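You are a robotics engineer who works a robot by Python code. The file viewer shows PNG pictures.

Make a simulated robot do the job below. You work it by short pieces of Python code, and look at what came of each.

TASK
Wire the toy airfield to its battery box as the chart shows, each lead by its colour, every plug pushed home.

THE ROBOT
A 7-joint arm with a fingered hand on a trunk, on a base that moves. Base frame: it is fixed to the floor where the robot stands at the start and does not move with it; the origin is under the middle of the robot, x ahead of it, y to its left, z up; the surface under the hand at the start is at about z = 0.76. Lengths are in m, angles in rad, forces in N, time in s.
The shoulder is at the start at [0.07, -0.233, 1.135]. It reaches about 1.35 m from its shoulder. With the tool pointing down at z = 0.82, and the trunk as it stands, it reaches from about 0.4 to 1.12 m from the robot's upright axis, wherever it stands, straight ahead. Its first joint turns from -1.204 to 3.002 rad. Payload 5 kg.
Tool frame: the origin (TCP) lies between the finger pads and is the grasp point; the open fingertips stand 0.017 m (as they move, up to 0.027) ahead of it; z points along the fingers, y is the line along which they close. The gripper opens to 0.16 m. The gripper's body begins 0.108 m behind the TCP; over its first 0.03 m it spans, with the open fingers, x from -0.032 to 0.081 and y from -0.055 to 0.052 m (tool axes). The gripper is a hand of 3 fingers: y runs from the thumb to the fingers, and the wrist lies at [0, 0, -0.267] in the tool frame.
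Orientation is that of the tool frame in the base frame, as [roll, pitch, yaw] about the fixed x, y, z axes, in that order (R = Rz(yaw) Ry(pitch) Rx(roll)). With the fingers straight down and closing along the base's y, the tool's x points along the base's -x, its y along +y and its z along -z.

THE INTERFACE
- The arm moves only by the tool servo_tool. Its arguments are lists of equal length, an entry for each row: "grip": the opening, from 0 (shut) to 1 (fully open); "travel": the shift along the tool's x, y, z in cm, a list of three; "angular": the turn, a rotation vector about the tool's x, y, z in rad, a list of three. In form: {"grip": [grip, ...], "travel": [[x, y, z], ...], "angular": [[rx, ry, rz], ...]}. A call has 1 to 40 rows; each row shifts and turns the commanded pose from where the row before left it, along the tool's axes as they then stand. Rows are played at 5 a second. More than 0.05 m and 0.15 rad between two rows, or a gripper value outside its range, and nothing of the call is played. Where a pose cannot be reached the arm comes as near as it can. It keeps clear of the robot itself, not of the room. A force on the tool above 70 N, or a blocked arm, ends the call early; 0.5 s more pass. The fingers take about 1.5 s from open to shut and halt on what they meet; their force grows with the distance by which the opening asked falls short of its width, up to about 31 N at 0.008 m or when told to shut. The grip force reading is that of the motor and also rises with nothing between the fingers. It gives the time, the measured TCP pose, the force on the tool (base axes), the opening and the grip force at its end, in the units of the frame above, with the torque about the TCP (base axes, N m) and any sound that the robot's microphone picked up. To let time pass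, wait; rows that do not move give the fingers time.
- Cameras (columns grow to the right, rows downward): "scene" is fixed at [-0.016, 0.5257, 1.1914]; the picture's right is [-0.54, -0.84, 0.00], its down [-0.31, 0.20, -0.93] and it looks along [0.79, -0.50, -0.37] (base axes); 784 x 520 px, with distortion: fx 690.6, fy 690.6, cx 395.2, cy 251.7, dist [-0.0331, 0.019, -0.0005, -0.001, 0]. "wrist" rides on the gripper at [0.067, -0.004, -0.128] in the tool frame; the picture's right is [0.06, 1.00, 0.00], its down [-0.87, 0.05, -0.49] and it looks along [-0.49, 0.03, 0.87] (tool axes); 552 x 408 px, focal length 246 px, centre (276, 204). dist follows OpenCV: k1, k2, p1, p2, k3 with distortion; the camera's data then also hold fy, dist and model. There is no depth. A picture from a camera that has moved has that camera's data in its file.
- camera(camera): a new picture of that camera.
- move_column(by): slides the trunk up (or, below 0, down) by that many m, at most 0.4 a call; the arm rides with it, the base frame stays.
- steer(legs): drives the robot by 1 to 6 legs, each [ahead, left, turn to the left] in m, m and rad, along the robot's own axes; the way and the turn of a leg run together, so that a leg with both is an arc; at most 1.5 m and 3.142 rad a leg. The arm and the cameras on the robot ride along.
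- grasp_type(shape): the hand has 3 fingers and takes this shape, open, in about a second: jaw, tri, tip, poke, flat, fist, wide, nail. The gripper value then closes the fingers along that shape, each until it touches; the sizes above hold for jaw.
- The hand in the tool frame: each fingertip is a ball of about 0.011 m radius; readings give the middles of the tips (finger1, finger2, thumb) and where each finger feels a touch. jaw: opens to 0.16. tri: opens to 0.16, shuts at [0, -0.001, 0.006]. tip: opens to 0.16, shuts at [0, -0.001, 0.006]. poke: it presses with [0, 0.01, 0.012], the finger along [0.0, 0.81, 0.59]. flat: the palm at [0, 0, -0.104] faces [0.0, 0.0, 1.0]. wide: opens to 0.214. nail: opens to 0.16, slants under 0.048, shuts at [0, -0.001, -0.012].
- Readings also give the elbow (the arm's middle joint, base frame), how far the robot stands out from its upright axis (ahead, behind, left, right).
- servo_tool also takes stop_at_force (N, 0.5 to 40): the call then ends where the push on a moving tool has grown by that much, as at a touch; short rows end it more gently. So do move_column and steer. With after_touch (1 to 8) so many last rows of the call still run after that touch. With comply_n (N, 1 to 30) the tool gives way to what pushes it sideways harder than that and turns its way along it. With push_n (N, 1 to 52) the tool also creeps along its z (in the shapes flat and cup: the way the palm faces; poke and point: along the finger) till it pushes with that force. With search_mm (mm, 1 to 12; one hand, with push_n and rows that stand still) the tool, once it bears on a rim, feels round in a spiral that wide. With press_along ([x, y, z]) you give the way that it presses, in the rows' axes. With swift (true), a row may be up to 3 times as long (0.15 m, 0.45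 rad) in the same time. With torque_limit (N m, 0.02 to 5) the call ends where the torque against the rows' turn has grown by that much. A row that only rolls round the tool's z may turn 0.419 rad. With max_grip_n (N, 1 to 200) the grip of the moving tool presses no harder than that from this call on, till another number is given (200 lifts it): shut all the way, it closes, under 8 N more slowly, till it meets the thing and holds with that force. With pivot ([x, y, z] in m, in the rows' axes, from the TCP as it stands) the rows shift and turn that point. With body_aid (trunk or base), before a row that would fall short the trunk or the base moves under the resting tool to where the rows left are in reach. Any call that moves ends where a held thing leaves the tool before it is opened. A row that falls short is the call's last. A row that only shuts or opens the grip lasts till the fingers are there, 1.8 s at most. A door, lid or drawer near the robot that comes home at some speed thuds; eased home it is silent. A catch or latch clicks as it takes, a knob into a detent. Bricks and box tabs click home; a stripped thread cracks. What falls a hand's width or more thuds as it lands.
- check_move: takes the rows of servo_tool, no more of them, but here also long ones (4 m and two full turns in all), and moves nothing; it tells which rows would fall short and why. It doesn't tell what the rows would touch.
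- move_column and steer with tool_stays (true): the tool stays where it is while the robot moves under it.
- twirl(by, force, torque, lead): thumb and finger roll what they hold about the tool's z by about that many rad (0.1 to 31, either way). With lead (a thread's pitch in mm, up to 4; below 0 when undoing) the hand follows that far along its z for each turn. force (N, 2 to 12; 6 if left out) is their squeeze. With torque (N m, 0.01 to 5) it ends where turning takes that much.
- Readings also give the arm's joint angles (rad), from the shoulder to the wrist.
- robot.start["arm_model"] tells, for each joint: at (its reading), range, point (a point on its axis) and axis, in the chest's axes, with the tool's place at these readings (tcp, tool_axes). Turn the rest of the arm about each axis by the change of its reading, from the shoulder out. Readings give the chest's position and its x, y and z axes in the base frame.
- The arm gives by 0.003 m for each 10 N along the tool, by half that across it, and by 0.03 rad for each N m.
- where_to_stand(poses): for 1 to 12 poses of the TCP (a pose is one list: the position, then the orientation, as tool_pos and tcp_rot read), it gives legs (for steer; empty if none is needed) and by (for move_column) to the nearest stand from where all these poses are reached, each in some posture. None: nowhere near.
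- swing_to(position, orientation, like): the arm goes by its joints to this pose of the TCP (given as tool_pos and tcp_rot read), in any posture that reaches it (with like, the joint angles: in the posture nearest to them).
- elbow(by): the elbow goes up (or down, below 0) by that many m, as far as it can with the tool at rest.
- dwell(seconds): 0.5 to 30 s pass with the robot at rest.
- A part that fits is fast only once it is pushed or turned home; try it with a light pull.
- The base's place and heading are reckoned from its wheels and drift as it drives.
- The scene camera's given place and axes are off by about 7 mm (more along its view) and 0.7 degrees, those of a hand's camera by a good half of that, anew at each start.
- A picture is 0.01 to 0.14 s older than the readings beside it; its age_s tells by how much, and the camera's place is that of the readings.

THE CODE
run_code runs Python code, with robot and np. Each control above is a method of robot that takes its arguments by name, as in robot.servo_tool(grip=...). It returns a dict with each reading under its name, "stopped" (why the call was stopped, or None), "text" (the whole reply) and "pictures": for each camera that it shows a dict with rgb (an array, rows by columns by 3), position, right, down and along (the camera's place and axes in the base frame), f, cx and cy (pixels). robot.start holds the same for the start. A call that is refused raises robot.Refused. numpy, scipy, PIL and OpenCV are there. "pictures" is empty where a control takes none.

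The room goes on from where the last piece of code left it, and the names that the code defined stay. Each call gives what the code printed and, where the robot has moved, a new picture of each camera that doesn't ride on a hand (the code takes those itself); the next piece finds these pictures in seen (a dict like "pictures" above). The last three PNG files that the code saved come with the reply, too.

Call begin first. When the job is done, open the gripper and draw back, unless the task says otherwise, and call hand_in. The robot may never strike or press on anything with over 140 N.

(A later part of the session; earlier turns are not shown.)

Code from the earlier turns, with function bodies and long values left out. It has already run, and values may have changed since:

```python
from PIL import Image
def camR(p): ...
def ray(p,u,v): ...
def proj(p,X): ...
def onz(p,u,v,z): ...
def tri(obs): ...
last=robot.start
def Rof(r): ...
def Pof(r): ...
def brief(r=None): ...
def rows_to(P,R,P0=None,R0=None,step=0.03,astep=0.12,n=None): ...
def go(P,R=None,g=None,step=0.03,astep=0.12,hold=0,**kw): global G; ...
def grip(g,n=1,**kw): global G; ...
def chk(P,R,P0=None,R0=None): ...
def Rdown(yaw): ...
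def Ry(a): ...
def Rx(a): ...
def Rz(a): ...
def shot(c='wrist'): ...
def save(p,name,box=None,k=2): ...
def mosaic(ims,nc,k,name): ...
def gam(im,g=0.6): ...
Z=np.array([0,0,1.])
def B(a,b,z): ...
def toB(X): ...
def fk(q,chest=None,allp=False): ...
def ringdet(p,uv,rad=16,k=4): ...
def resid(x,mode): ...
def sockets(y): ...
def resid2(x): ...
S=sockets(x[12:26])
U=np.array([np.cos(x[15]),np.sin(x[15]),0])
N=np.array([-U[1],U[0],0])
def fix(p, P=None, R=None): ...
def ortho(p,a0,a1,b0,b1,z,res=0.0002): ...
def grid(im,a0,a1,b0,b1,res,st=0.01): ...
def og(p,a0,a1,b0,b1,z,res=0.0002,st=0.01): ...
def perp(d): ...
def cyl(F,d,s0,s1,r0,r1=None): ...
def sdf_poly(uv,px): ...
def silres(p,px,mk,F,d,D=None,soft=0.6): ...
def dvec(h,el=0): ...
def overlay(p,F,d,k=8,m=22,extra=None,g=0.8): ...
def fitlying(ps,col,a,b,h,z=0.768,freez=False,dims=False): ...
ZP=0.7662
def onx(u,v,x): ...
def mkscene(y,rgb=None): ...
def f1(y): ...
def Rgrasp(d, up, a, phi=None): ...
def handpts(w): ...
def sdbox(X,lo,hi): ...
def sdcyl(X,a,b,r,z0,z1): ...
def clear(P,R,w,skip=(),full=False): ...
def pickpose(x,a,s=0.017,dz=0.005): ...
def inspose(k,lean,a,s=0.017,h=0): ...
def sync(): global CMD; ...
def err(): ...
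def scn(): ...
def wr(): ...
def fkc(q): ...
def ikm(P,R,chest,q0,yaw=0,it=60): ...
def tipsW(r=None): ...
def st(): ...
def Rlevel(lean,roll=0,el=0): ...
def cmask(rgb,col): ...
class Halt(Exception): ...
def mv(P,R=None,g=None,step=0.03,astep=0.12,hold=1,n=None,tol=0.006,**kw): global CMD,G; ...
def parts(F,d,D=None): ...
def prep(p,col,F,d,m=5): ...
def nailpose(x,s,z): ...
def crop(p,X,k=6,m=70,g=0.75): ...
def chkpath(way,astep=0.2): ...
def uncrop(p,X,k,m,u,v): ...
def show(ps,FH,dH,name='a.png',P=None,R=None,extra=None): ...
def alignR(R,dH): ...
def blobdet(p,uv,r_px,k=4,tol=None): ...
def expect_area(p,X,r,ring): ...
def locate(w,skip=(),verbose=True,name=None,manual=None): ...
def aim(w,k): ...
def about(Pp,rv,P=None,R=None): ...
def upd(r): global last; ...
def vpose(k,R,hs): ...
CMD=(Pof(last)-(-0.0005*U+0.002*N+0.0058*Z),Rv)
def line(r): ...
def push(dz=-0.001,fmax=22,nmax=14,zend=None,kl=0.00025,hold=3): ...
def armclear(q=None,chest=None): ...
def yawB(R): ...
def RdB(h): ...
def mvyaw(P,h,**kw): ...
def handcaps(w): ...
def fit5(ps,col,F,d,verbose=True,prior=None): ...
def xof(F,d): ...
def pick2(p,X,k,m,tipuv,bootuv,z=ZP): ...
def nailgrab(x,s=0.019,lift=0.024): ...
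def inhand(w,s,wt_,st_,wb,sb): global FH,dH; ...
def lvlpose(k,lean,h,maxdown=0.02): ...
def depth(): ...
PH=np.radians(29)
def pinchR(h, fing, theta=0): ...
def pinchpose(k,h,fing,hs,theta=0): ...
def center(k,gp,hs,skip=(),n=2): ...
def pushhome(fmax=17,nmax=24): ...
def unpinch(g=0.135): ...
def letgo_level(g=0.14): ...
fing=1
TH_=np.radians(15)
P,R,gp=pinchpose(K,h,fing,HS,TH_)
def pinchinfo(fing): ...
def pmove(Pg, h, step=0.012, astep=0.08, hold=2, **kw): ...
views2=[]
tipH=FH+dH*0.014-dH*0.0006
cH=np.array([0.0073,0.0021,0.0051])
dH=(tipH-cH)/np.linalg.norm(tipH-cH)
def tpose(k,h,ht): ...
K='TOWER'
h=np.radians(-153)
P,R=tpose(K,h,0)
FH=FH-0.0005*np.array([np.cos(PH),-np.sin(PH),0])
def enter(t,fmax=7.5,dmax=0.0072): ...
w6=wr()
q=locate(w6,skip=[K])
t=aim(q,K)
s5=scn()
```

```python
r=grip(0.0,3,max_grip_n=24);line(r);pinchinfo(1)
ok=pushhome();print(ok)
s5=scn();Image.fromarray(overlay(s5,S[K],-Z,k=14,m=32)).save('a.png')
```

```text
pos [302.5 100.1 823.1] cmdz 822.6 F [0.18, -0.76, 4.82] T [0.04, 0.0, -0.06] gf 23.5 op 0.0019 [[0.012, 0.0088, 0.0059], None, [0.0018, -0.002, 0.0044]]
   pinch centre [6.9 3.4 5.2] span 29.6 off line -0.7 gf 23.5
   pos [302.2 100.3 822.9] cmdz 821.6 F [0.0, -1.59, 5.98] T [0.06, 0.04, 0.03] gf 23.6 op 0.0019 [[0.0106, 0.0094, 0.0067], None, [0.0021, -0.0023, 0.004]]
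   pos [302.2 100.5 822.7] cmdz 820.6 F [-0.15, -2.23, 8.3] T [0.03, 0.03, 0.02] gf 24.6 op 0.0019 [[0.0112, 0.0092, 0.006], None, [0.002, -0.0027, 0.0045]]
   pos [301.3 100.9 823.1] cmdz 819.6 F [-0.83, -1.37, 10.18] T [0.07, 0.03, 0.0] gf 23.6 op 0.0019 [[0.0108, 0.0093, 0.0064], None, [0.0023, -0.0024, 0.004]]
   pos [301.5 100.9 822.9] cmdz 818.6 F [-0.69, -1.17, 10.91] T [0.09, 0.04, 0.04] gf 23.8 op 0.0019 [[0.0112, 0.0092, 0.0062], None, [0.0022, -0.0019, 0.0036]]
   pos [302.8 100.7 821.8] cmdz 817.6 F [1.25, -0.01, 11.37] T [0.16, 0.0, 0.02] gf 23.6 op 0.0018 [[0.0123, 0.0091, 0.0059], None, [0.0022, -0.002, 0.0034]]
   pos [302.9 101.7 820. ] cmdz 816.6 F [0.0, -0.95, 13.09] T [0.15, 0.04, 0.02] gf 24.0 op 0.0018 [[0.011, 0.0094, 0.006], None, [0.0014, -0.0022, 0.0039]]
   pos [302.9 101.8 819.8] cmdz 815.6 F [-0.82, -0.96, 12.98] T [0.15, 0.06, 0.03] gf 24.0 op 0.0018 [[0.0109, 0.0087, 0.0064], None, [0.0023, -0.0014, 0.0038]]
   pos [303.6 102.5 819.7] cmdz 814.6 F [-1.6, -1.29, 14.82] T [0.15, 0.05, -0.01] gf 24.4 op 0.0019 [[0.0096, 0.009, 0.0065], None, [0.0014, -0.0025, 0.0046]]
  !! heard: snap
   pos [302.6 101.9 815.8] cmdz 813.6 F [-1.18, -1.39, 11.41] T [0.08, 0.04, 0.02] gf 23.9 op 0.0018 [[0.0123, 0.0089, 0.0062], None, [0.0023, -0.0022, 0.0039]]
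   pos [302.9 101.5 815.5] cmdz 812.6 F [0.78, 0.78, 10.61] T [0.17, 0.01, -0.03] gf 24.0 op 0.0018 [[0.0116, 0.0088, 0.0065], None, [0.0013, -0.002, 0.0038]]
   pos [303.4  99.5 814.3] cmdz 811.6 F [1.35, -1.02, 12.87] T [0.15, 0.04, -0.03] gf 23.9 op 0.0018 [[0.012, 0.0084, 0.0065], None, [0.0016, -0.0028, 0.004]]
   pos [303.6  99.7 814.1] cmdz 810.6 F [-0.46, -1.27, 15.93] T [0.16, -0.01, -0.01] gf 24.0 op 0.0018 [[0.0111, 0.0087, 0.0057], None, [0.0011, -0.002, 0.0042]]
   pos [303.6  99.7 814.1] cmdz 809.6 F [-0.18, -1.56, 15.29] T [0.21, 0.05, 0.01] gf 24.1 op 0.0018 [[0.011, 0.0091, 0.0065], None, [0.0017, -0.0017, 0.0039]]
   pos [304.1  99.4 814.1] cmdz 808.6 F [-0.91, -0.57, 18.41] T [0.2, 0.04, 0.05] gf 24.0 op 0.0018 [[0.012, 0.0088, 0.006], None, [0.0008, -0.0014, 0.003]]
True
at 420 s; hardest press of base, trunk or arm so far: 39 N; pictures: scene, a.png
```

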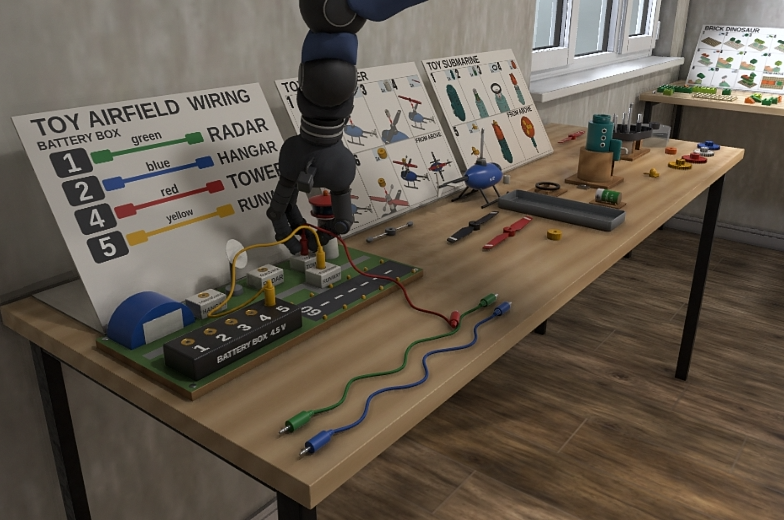

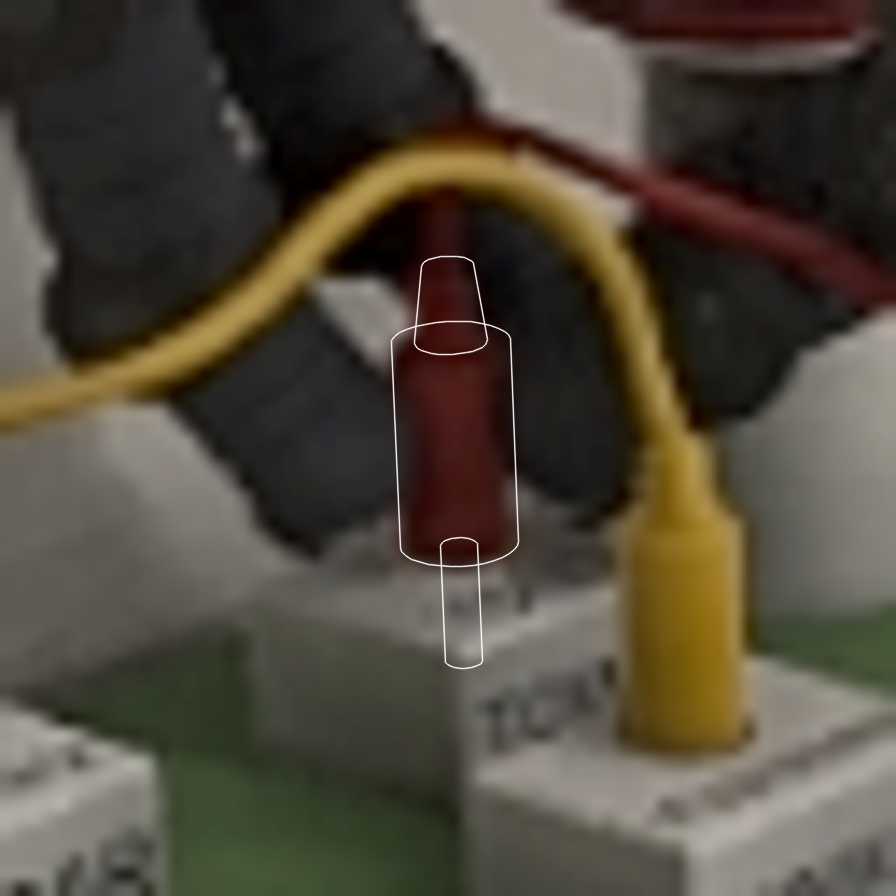

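```python
print([list(clear(CMD[0]+Z*dz,CMD[1],0.016,skip=['boxTOWER']).items())[0] for dz in (0.006,0.03,0.05,0.07)])
unpinch(0.1)
mv(CMD[0]+Z*0.02,step=0.006,tol=0.01,stop_at_force=3);line(last)
mv(CMD[0]+Z*0.09-U*0.008,step=0.012,stop_at_force=3);line(last)
plugged=['RUNWAY','5','TOWER']
s5=scn();Image.fromarray(overlay(s5,S[K],-Z,k=14,m=32)).save('a.png')
mv(B(0.30,-0.16,0.93),RdB(np.radians(-150)),step=0.02,hold=2)
w6=wr();save(w6,'w.png')
```

```text
[('tower', (19.6, 6)), ('tower', (14.5, 3)), ('tower', (11.6, 6)), ('tower', (11.6, 6))]
   pos [305.2 101.8 815.5] cmdz 816.6 F [0.49, 1.54, 2.72] T [0.09, 0.0, 0.02] gf 23.8 op 0.0011 [[0.0113, 0.0095, 0.0063], None, [0.0007, -0.0018, 0.0036]]
   pos [305.  100.8 817.4] cmdz 816.6 F [0.72, 1.15, 2.71] T [-0.03, 0.0, -0.01] gf 0.1 op 0.0171 [None, None, [0.007, -0.0212, 0.0188]]
   pos [304.6 100.4 835.4] cmdz 836.6 F [0.6, -0.4, -0.4] T [0.02, 0.02, 0.0] gf 0.2 op 0.0158 None
   pos [296.7 101.7 925.8] cmdz 926.6 F [-0.1, 0.0, 0.3] T [0.0, 0.02, 0.03] gf 0.0 op 0.0158 None
at 432 s; hardest press of base, trunk or arm so far: 39 N; pictures: scene, a.png, w.png
```

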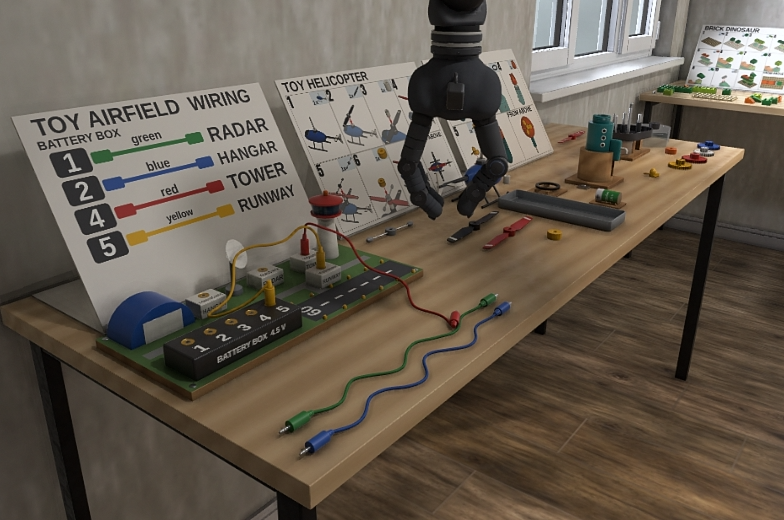

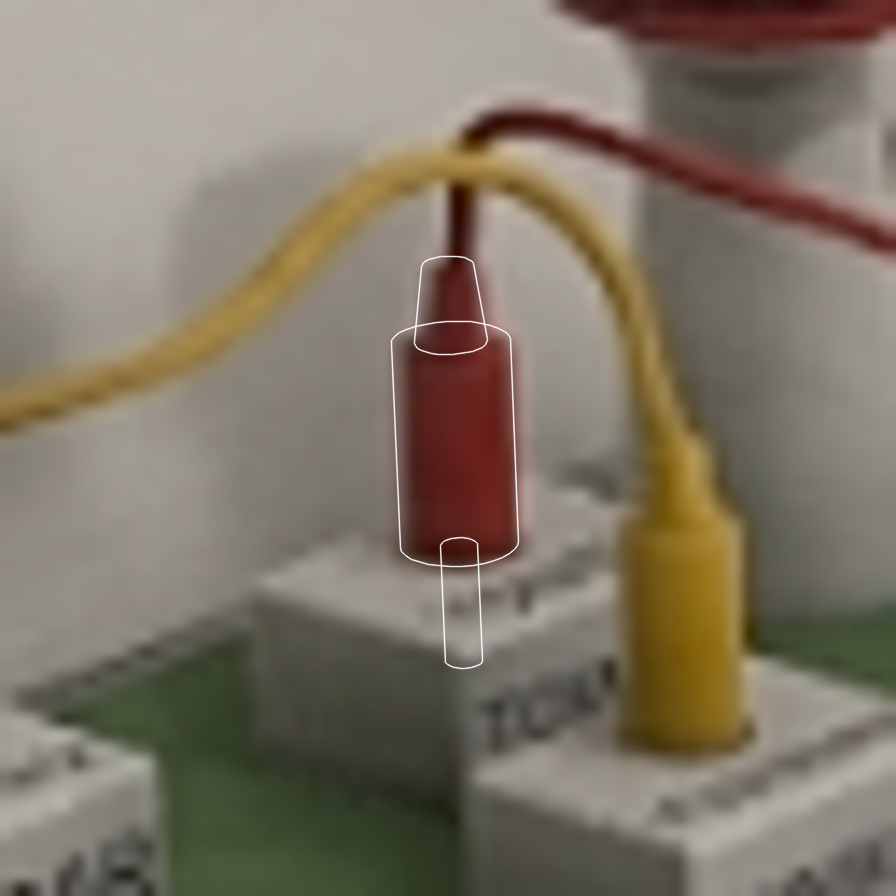

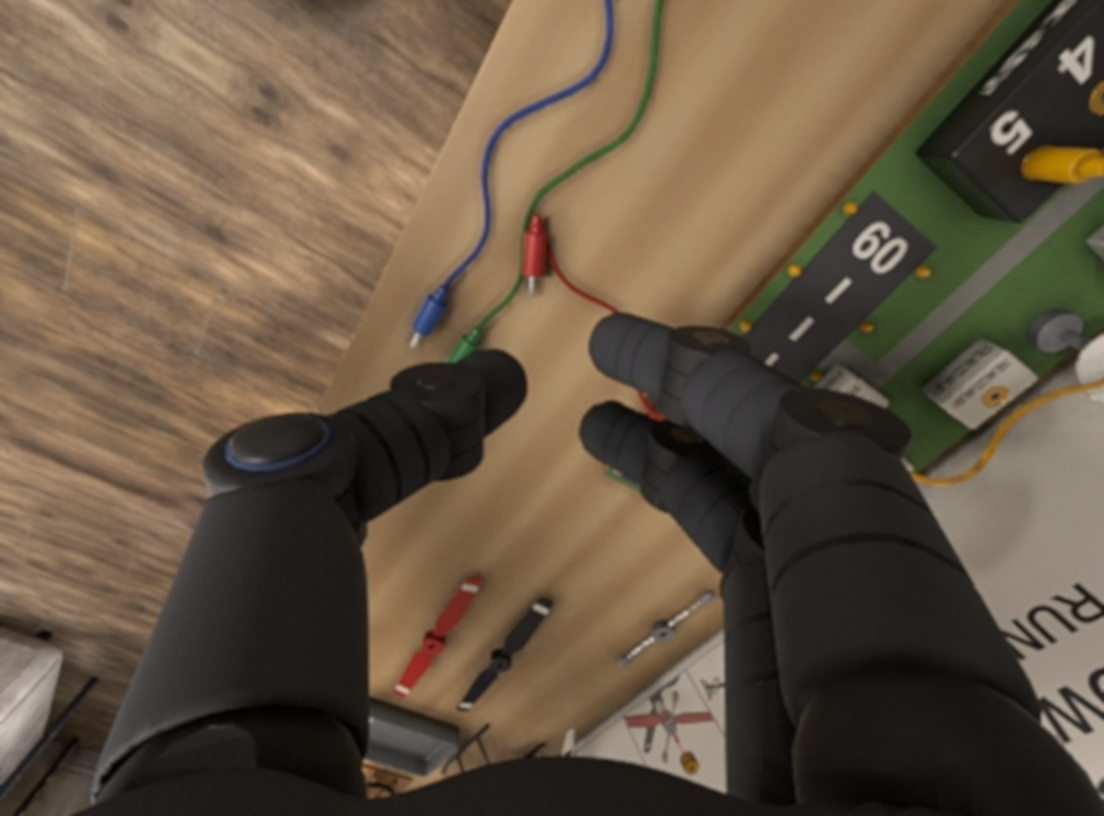

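```python
r=grip(0.6,2)
mv(B(0.32,-0.14,0.85),RdB(np.radians(-150)),step=0.02,hold=2,stop_at_force=4)
w7=wr();s5=scn()
Image.fromarray(og(w7,0.20,0.42,-0.25,-0.05,0.763,0.00022,0.02)).save('a.png')
Image.fromarray(crop(s5,B(0.29,-0.15,0.77),8,70)).save('b.png')
c=onz(w6,535/2,245/2,ZP);F,d=fit5([w7,w6,s5],'red',c+dvec(0.6)*0.012,dvec(0.6));print(toB(F),np.degrees(np.arctan2(d@N,d@U)),d[2])
mosaic([overlay(w7,F,d,k=8,m=48),overlay(s5,F,d,k=12,m=32)],2,1,'c.png')
```

```text
[ 0.309  -0.1666  0.7652] 25.51233697082204 -0.2309803098781144
at 437 s; hardest press of base, trunk or arm so far: 39 N; pictures: scene, a.png, b.png, c.png
```

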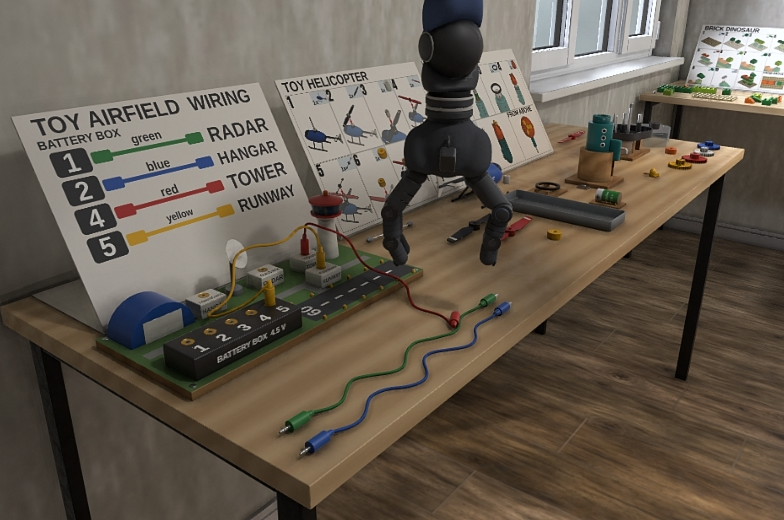

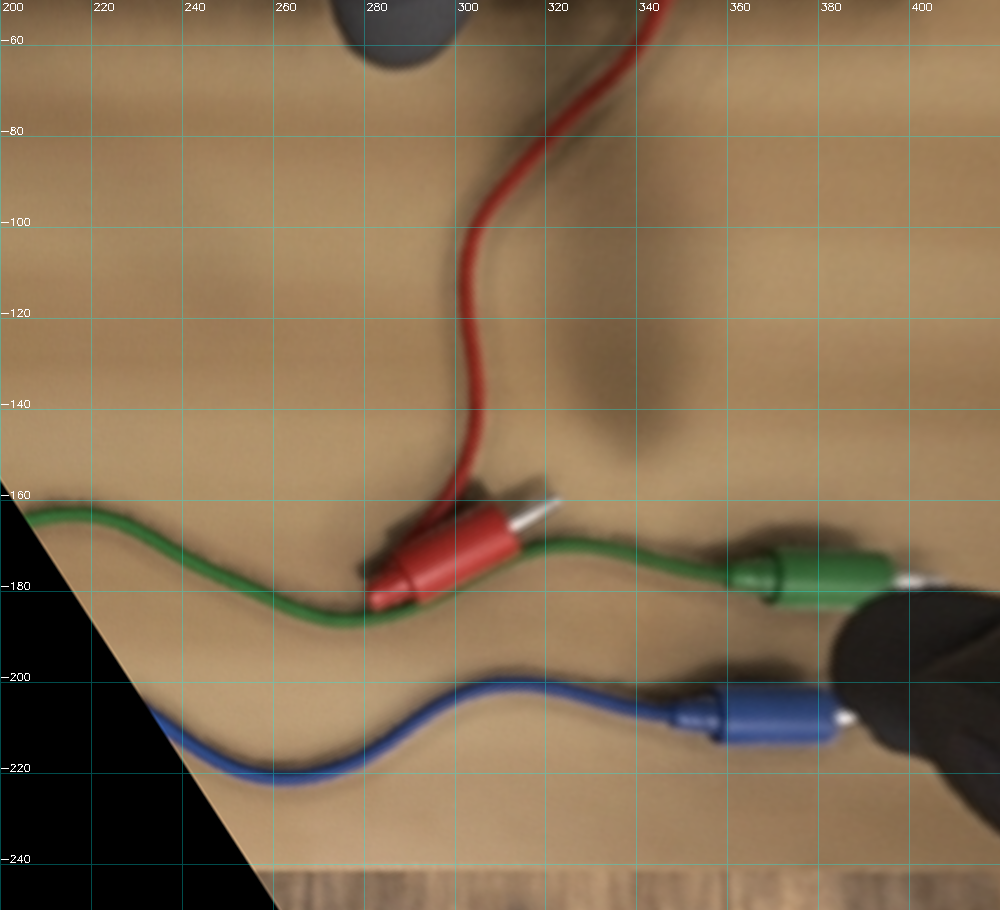

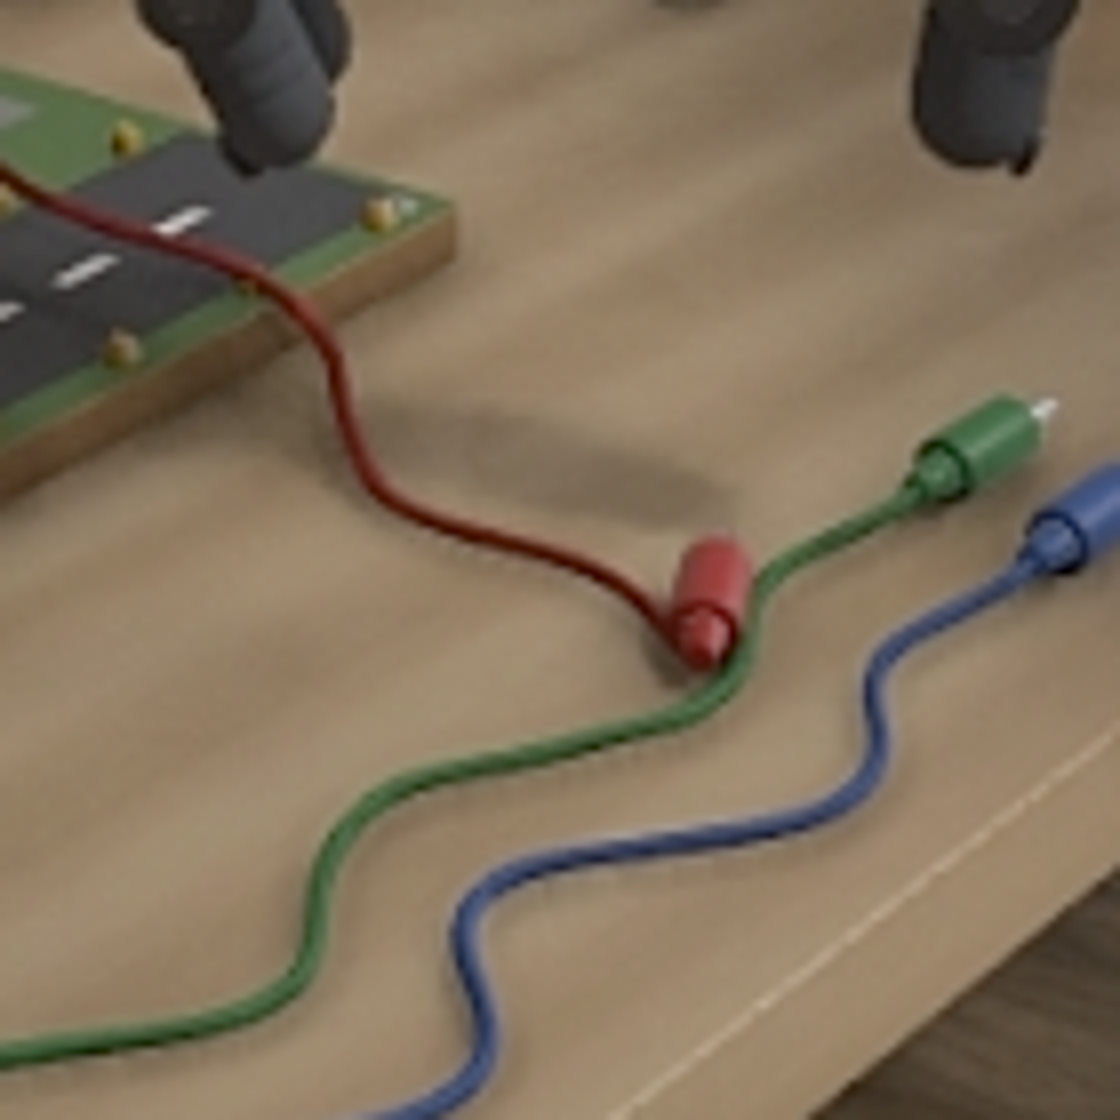

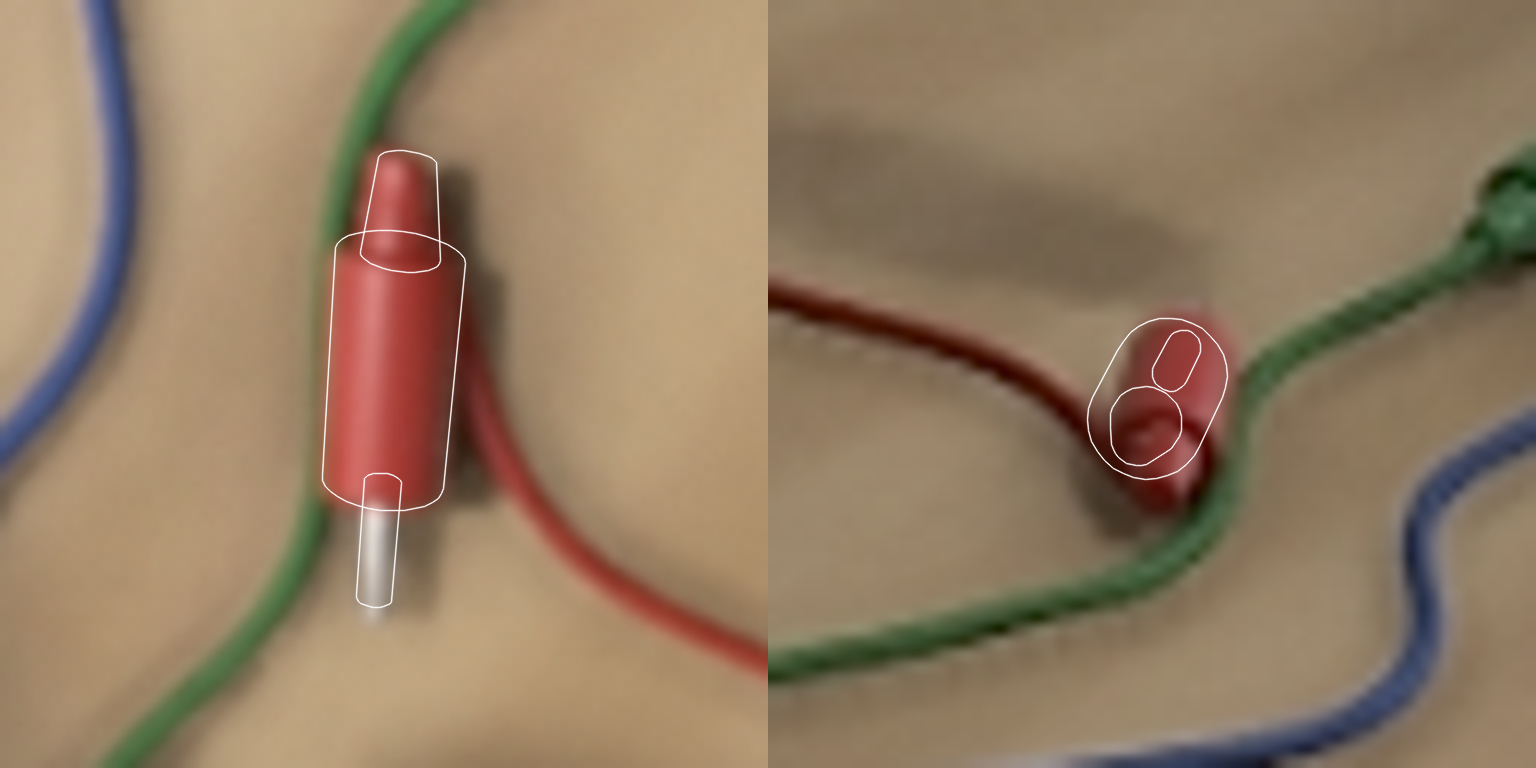

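```python
R=RdB(np.radians(-172))
mv(B(0.35,-0.11,0.83),R,g=0.02,step=0.015,hold=4)
mv(B(0.35,-0.113,0.786),R,step=0.008,hold=1,stop_at_force=3)
r=mv(B(0.35,-0.113,0.772),R,step=0.0015,hold=0,stop_at_force=2.5);line(r)
zc=Pof(last)[2]+0.0012
mv(B(0.35,-0.113,zc),n=1)
ims=[]
for a in (0.29,0.24,0.19):
    r=mv(B(a,-0.105,zc),step=0.006,hold=1,stop_at_force=4);line(r);ims.append(crop(scn(),B(0.25,-0.12,0.78),3,90))
    if r['stopped']: break
mosaic(ims,3,1,'a.png');save(wr(),'w.png')
```

```text
STOPPED stopped in row 8: the force on the tool changed by as much as was asked; the commanded pos
   pos [ 350.8 -112.5  778.4] cmdz 778.4 F [-0.1, 0.1, 0.8] T [-0.01, 0.03, -0.02] gf 0.0 op 0.0033 [None, None, [0.0031, -0.0159, 0.0179]]
   pos [ 288.7 -105.6  781. ] cmdz 779.6 F [0.4, -1.3, 1.2] T [-0.01, 0.01, -0.02] gf 0.0 op 0.0025 None
   pos [ 238.9 -104.9  781.1] cmdz 779.6 F [0.4, -1.7, 4.2] T [0.0, 0.0, 0.0] gf 0.0 op 0.0032 None
   pos [ 190.6 -105.3  781.3] cmdz 779.6 F [0.4, -1.2, 3.0] T [0.05, 0.0, -0.01] gf 0.0 op 0.003 None
at 452 s; hardest press of base, trunk or arm so far: 39 N; pictures: scene, a.png, w.png
```

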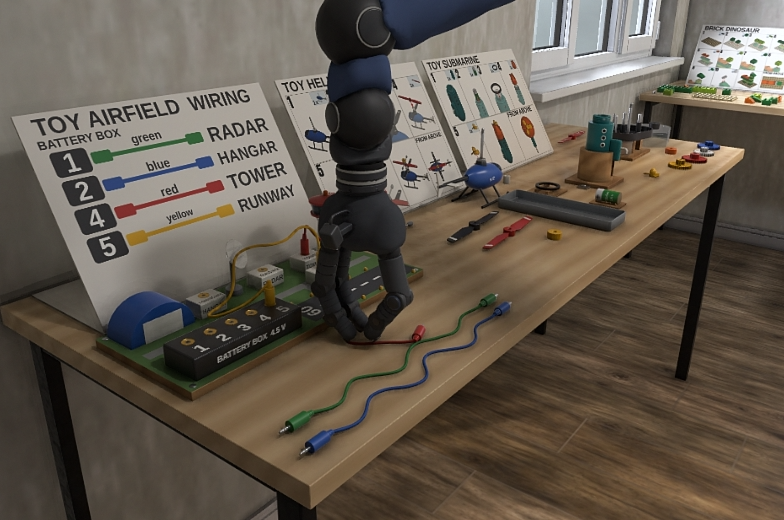

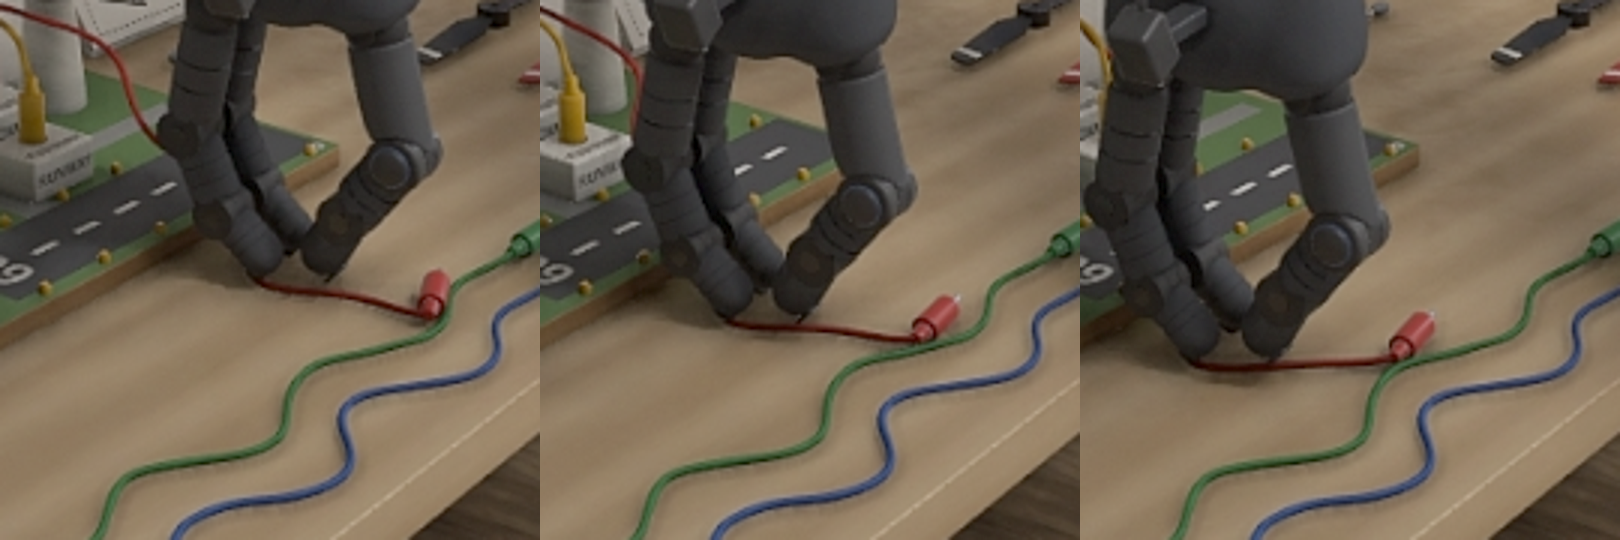

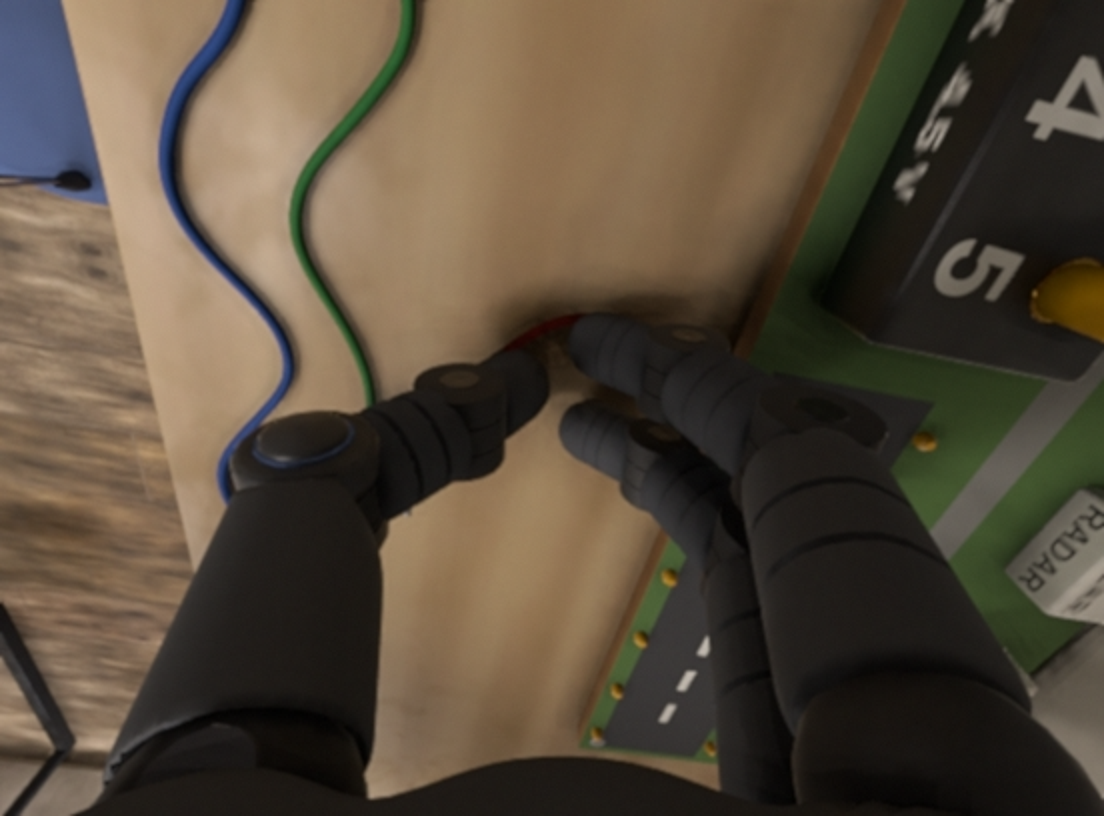

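```python
r=mv(B(0.19,-0.076,zc),step=0.004,hold=1,stop_at_force=4);line(r);ims=[crop(scn(),B(0.22,-0.11,0.78),4,80)]
r=mv(CMD[0]+Z*0.006+U*0.004,step=0.002,hold=1,stop_at_force=4);line(r)
r=mv(B(0.225,-0.085,0.81),step=0.005,hold=1,stop_at_force=3);line(r);ims.append(crop(scn(),B(0.22,-0.11,0.78),4,80))
mv(B(0.25,-0.12,0.87),step=0.012);r=grip(0.6,2)
w7=wr();mosaic(ims,2,1,'b.png')
Image.fromarray(og(w7,0.13,0.35,-0.23,-0.03,0.763,0.00022,0.02)).save('a.png')
```

```text
STOPPED stopped in row 3: the force on the tool changed by as much as was asked; the commanded pos
   pos [188.9 -98.7 779.6] cmdz 779.6 F [0.4, 0.4, 3.8] T [0.1, -0.02, 0.02] gf 0.1 op 0.0027 None
   pos [192.8 -98.5 785. ] cmdz 785.6 F [0.2, 0.9, -0.3] T [0.02, 0.0, 0.01] gf 0.1 op 0.0027 None
   pos [224.7 -85.7 809.7] cmdz 810.0 F [0.7, -0.4, -0.2] T [0.0, -0.06, -0.01] gf 0.1 op 0.0028 None
at 461 s; hardest press of base, trunk or arm so far: 39 N; pictures: scene, b.png, a.png
```

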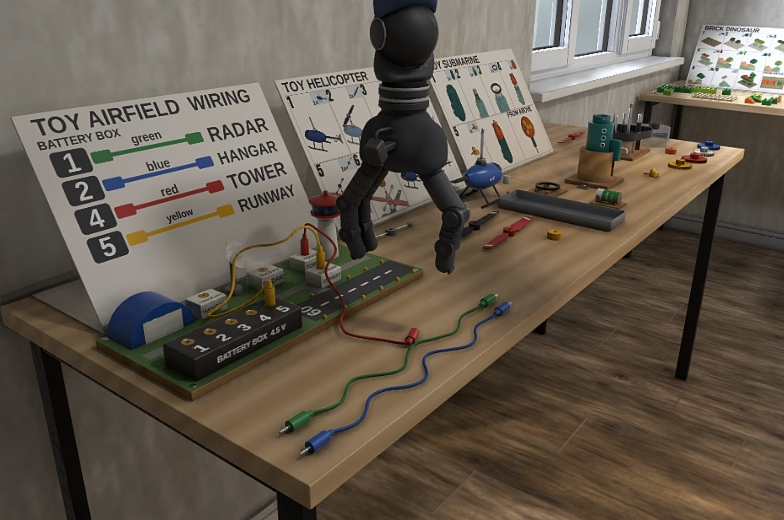

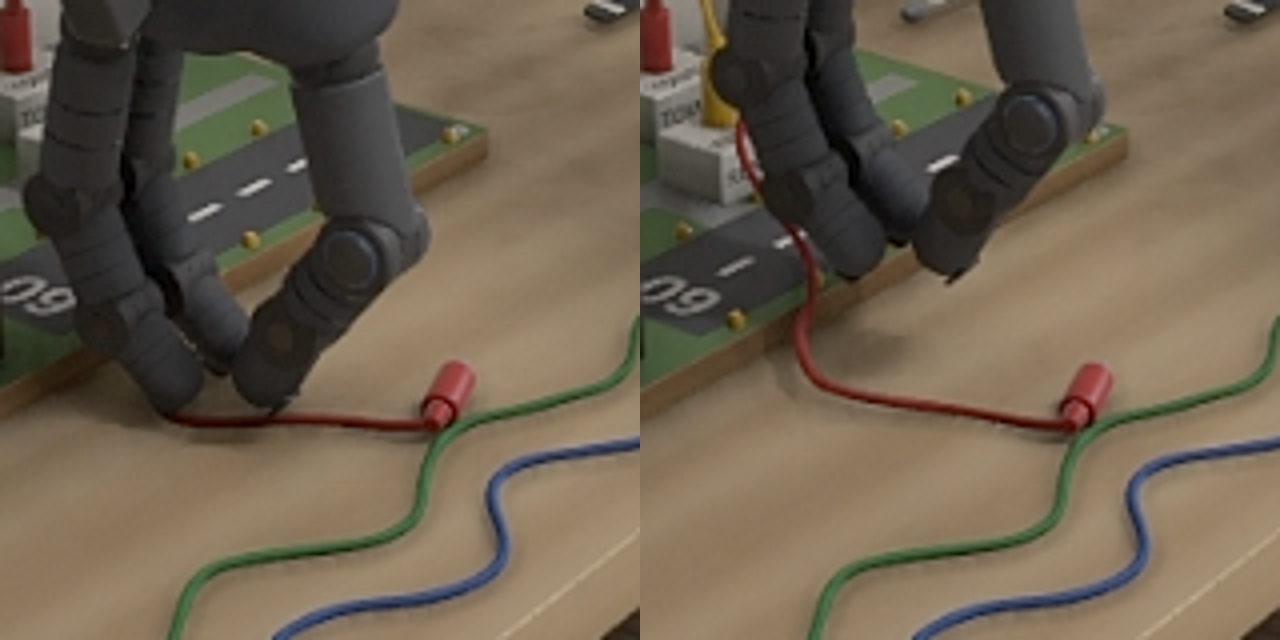

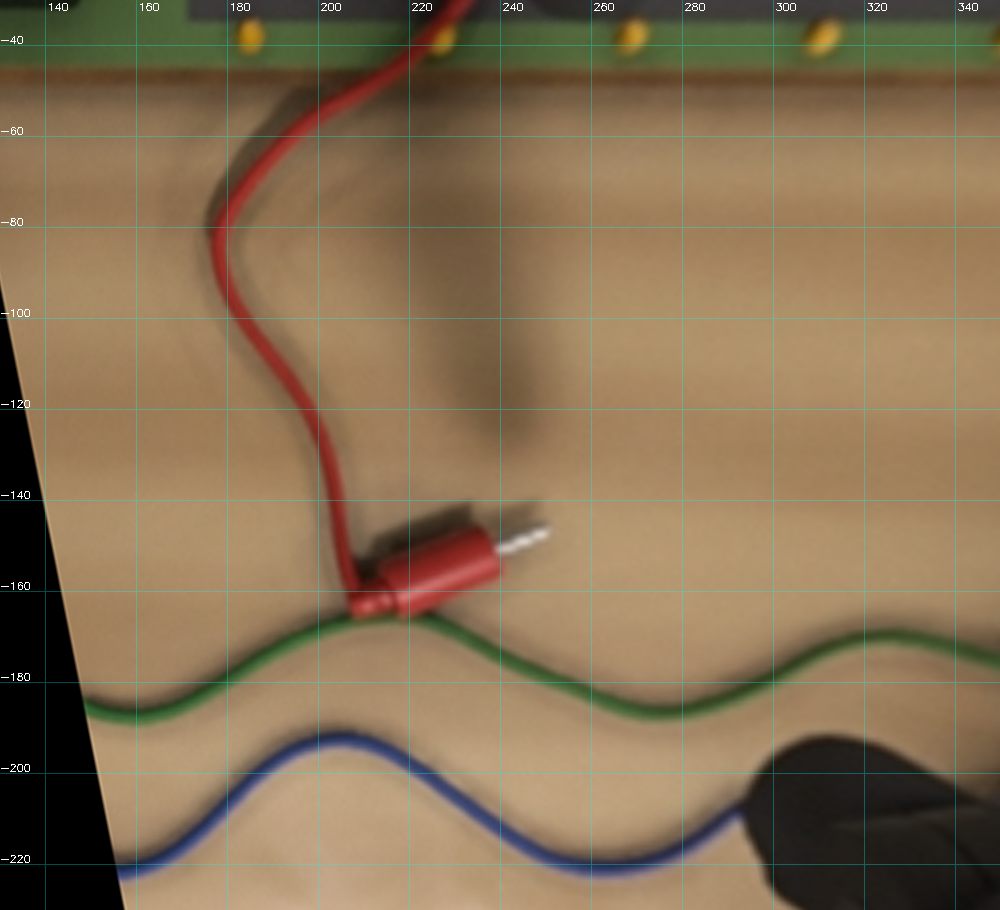

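```python
R=RdB(np.radians(-90));R=R@Rx(-0.2)
if (R@np.array([0,1,0]))[2]<0: R=RdB(np.radians(-90))@Rx(0.2)
r=grip(0.22,2);th=np.array(last['fingertips'][2])
def thumbat(a,b,z): return B(a,b,z)-R@th
print(clear(thumbat(0.13,-0.09,0.774),R,0.035),clear(thumbat(0.207,-0.088,0.774),R,0.035))
mv(thumbat(0.212,-0.09,0.85),R);mv(thumbat(0.212,-0.09,0.782),R,step=0.01,hold=1,stop_at_force=3)
r=mv(thumbat(0.212,-0.09,0.768),R,step=0.0015,hold=0,stop_at_force=2.5);line(r)
zt=tipsW()[2][2]+0.0004;print(zt)
ims=[]
for a in (0.175,0.15,0.125):
    r=mv(thumbat(a,-0.09,zt),R,step=0.005,hold=1,stop_at_force=8);line(r);ims.append(crop(scn(),B(0.17,-0.12,0.78),3,90))
    if r['stopped']: break
mosaic(ims,3,1,'a.png');save(wr(),'w.png')
```

```text
{'table': (1.7, 6), 'board': (19.4, 3), 'bat': (27.3, 4), 'plug5': (66.5, 13)} {'table': (1.7, 6), 'board': (17.6, 3), 'bat': (25.3, 4), 'plug5': (55.3, 4)}
STOPPED stopped in row 7: the force on the tool changed by as much as was asked; the commanded pos
   pos [183.2 -90.1 784. ] cmdz 784.0 F [0.8, -0.4, 1.2] T [-0.01, 0.01, 0.03] gf 0.1 op 0.0352 [None, None, [0.0068, -0.0332, 0.0182]]
0.7747716487008752
   pos [150.6 -87.7 785.6] cmdz 784.6 F [1.2, 0.2, -0.2] T [0.01, 0.01, 0.02] gf 0.1 op 0.0342 None
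   pos [124.1 -87.5 784.2] cmdz 784.6 F [1.5, -1.1, 2.3] T [-0.06, -0.05, 0.0] gf 0.0 op 0.0342 [None, None, [-0.0041, -0.0326, 0.0194]]
   pos [ 97.  -88.7 784.9] cmdz 784.6 F [0.0, -0.8, 0.6] T [-0.02, -0.01, 0.01] gf 0.1 op 0.0365 None
at 476 s; hardest press of base, trunk or arm so far: 39 N; pictures: scene, a.png, w.png
```

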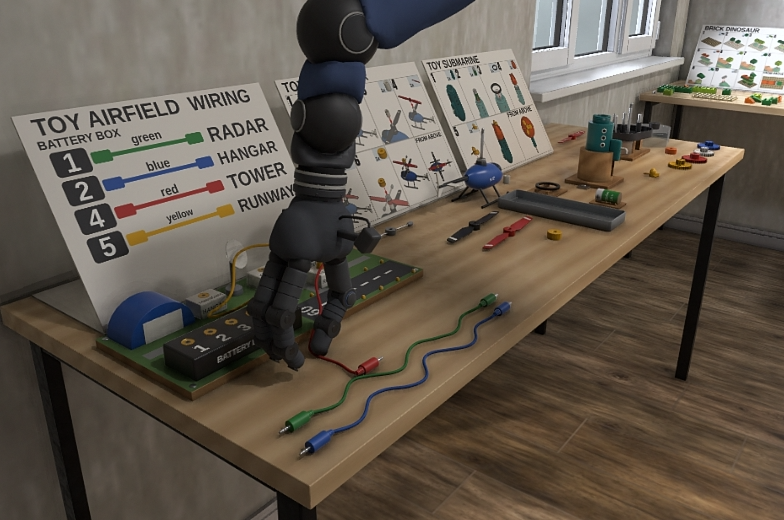

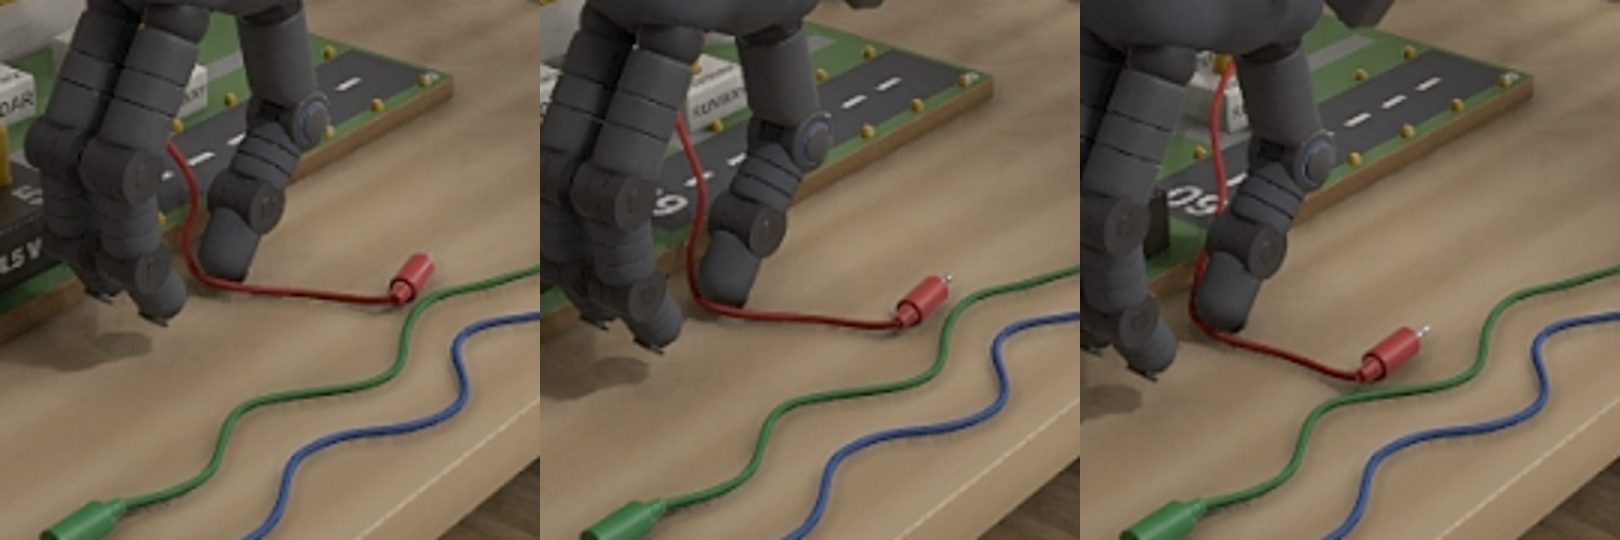

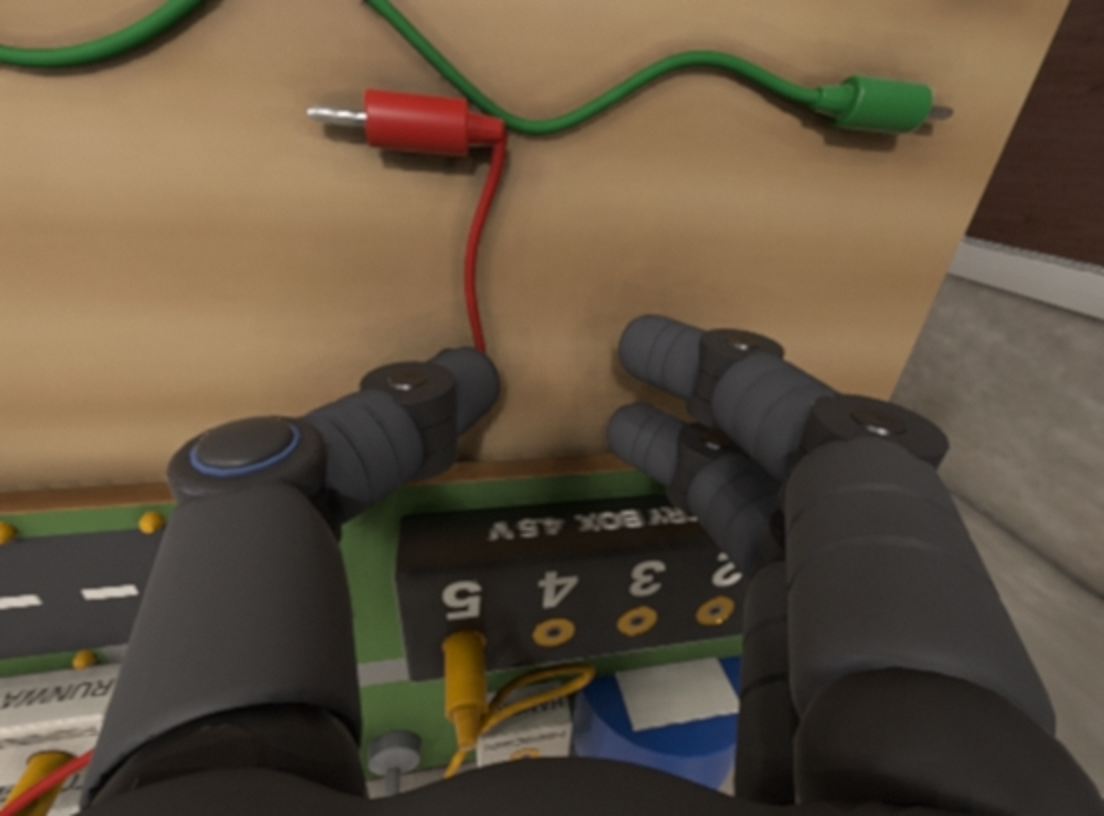

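```python
ims=[]
for a,b in [(0.105,-0.079),(0.08,-0.079)]:
    print(clear(thumbat(a,b,zt),R,0.035))
    r=mv(thumbat(a,b,zt),R,step=0.005,hold=1,stop_at_force=7);line(r);ims.append(wr()['rgb'])
    if r['stopped']: break
mosaic(ims,2,1.5,'a.png')
```

```text
{'table': (2.5, 6), 'board': (10.5, 3), 'bat': (16.8, 3), 'plug5': (53.2, 13)}
   pos [ 77.8 -78.4 786.3] cmdz 784.6 F [0.5, 0.1, 0.7] T [-0.01, -0.02, 0.0] gf 0.1 op 0.0354 None
{'table': (2.5, 6), 'board': (10.5, 3), 'bat': (16.8, 3), 'plug5': (55.4, 13)}
   pos [ 55.2 -77.3 785.2] cmdz 784.6 F [3.8, -3.8, 2.2] T [-0.17, -0.13, 0.0] gf 0.0 op 0.0366 None
at 480 s; hardest press of base, trunk or arm so far: 39 N; pictures: scene, a.png
```

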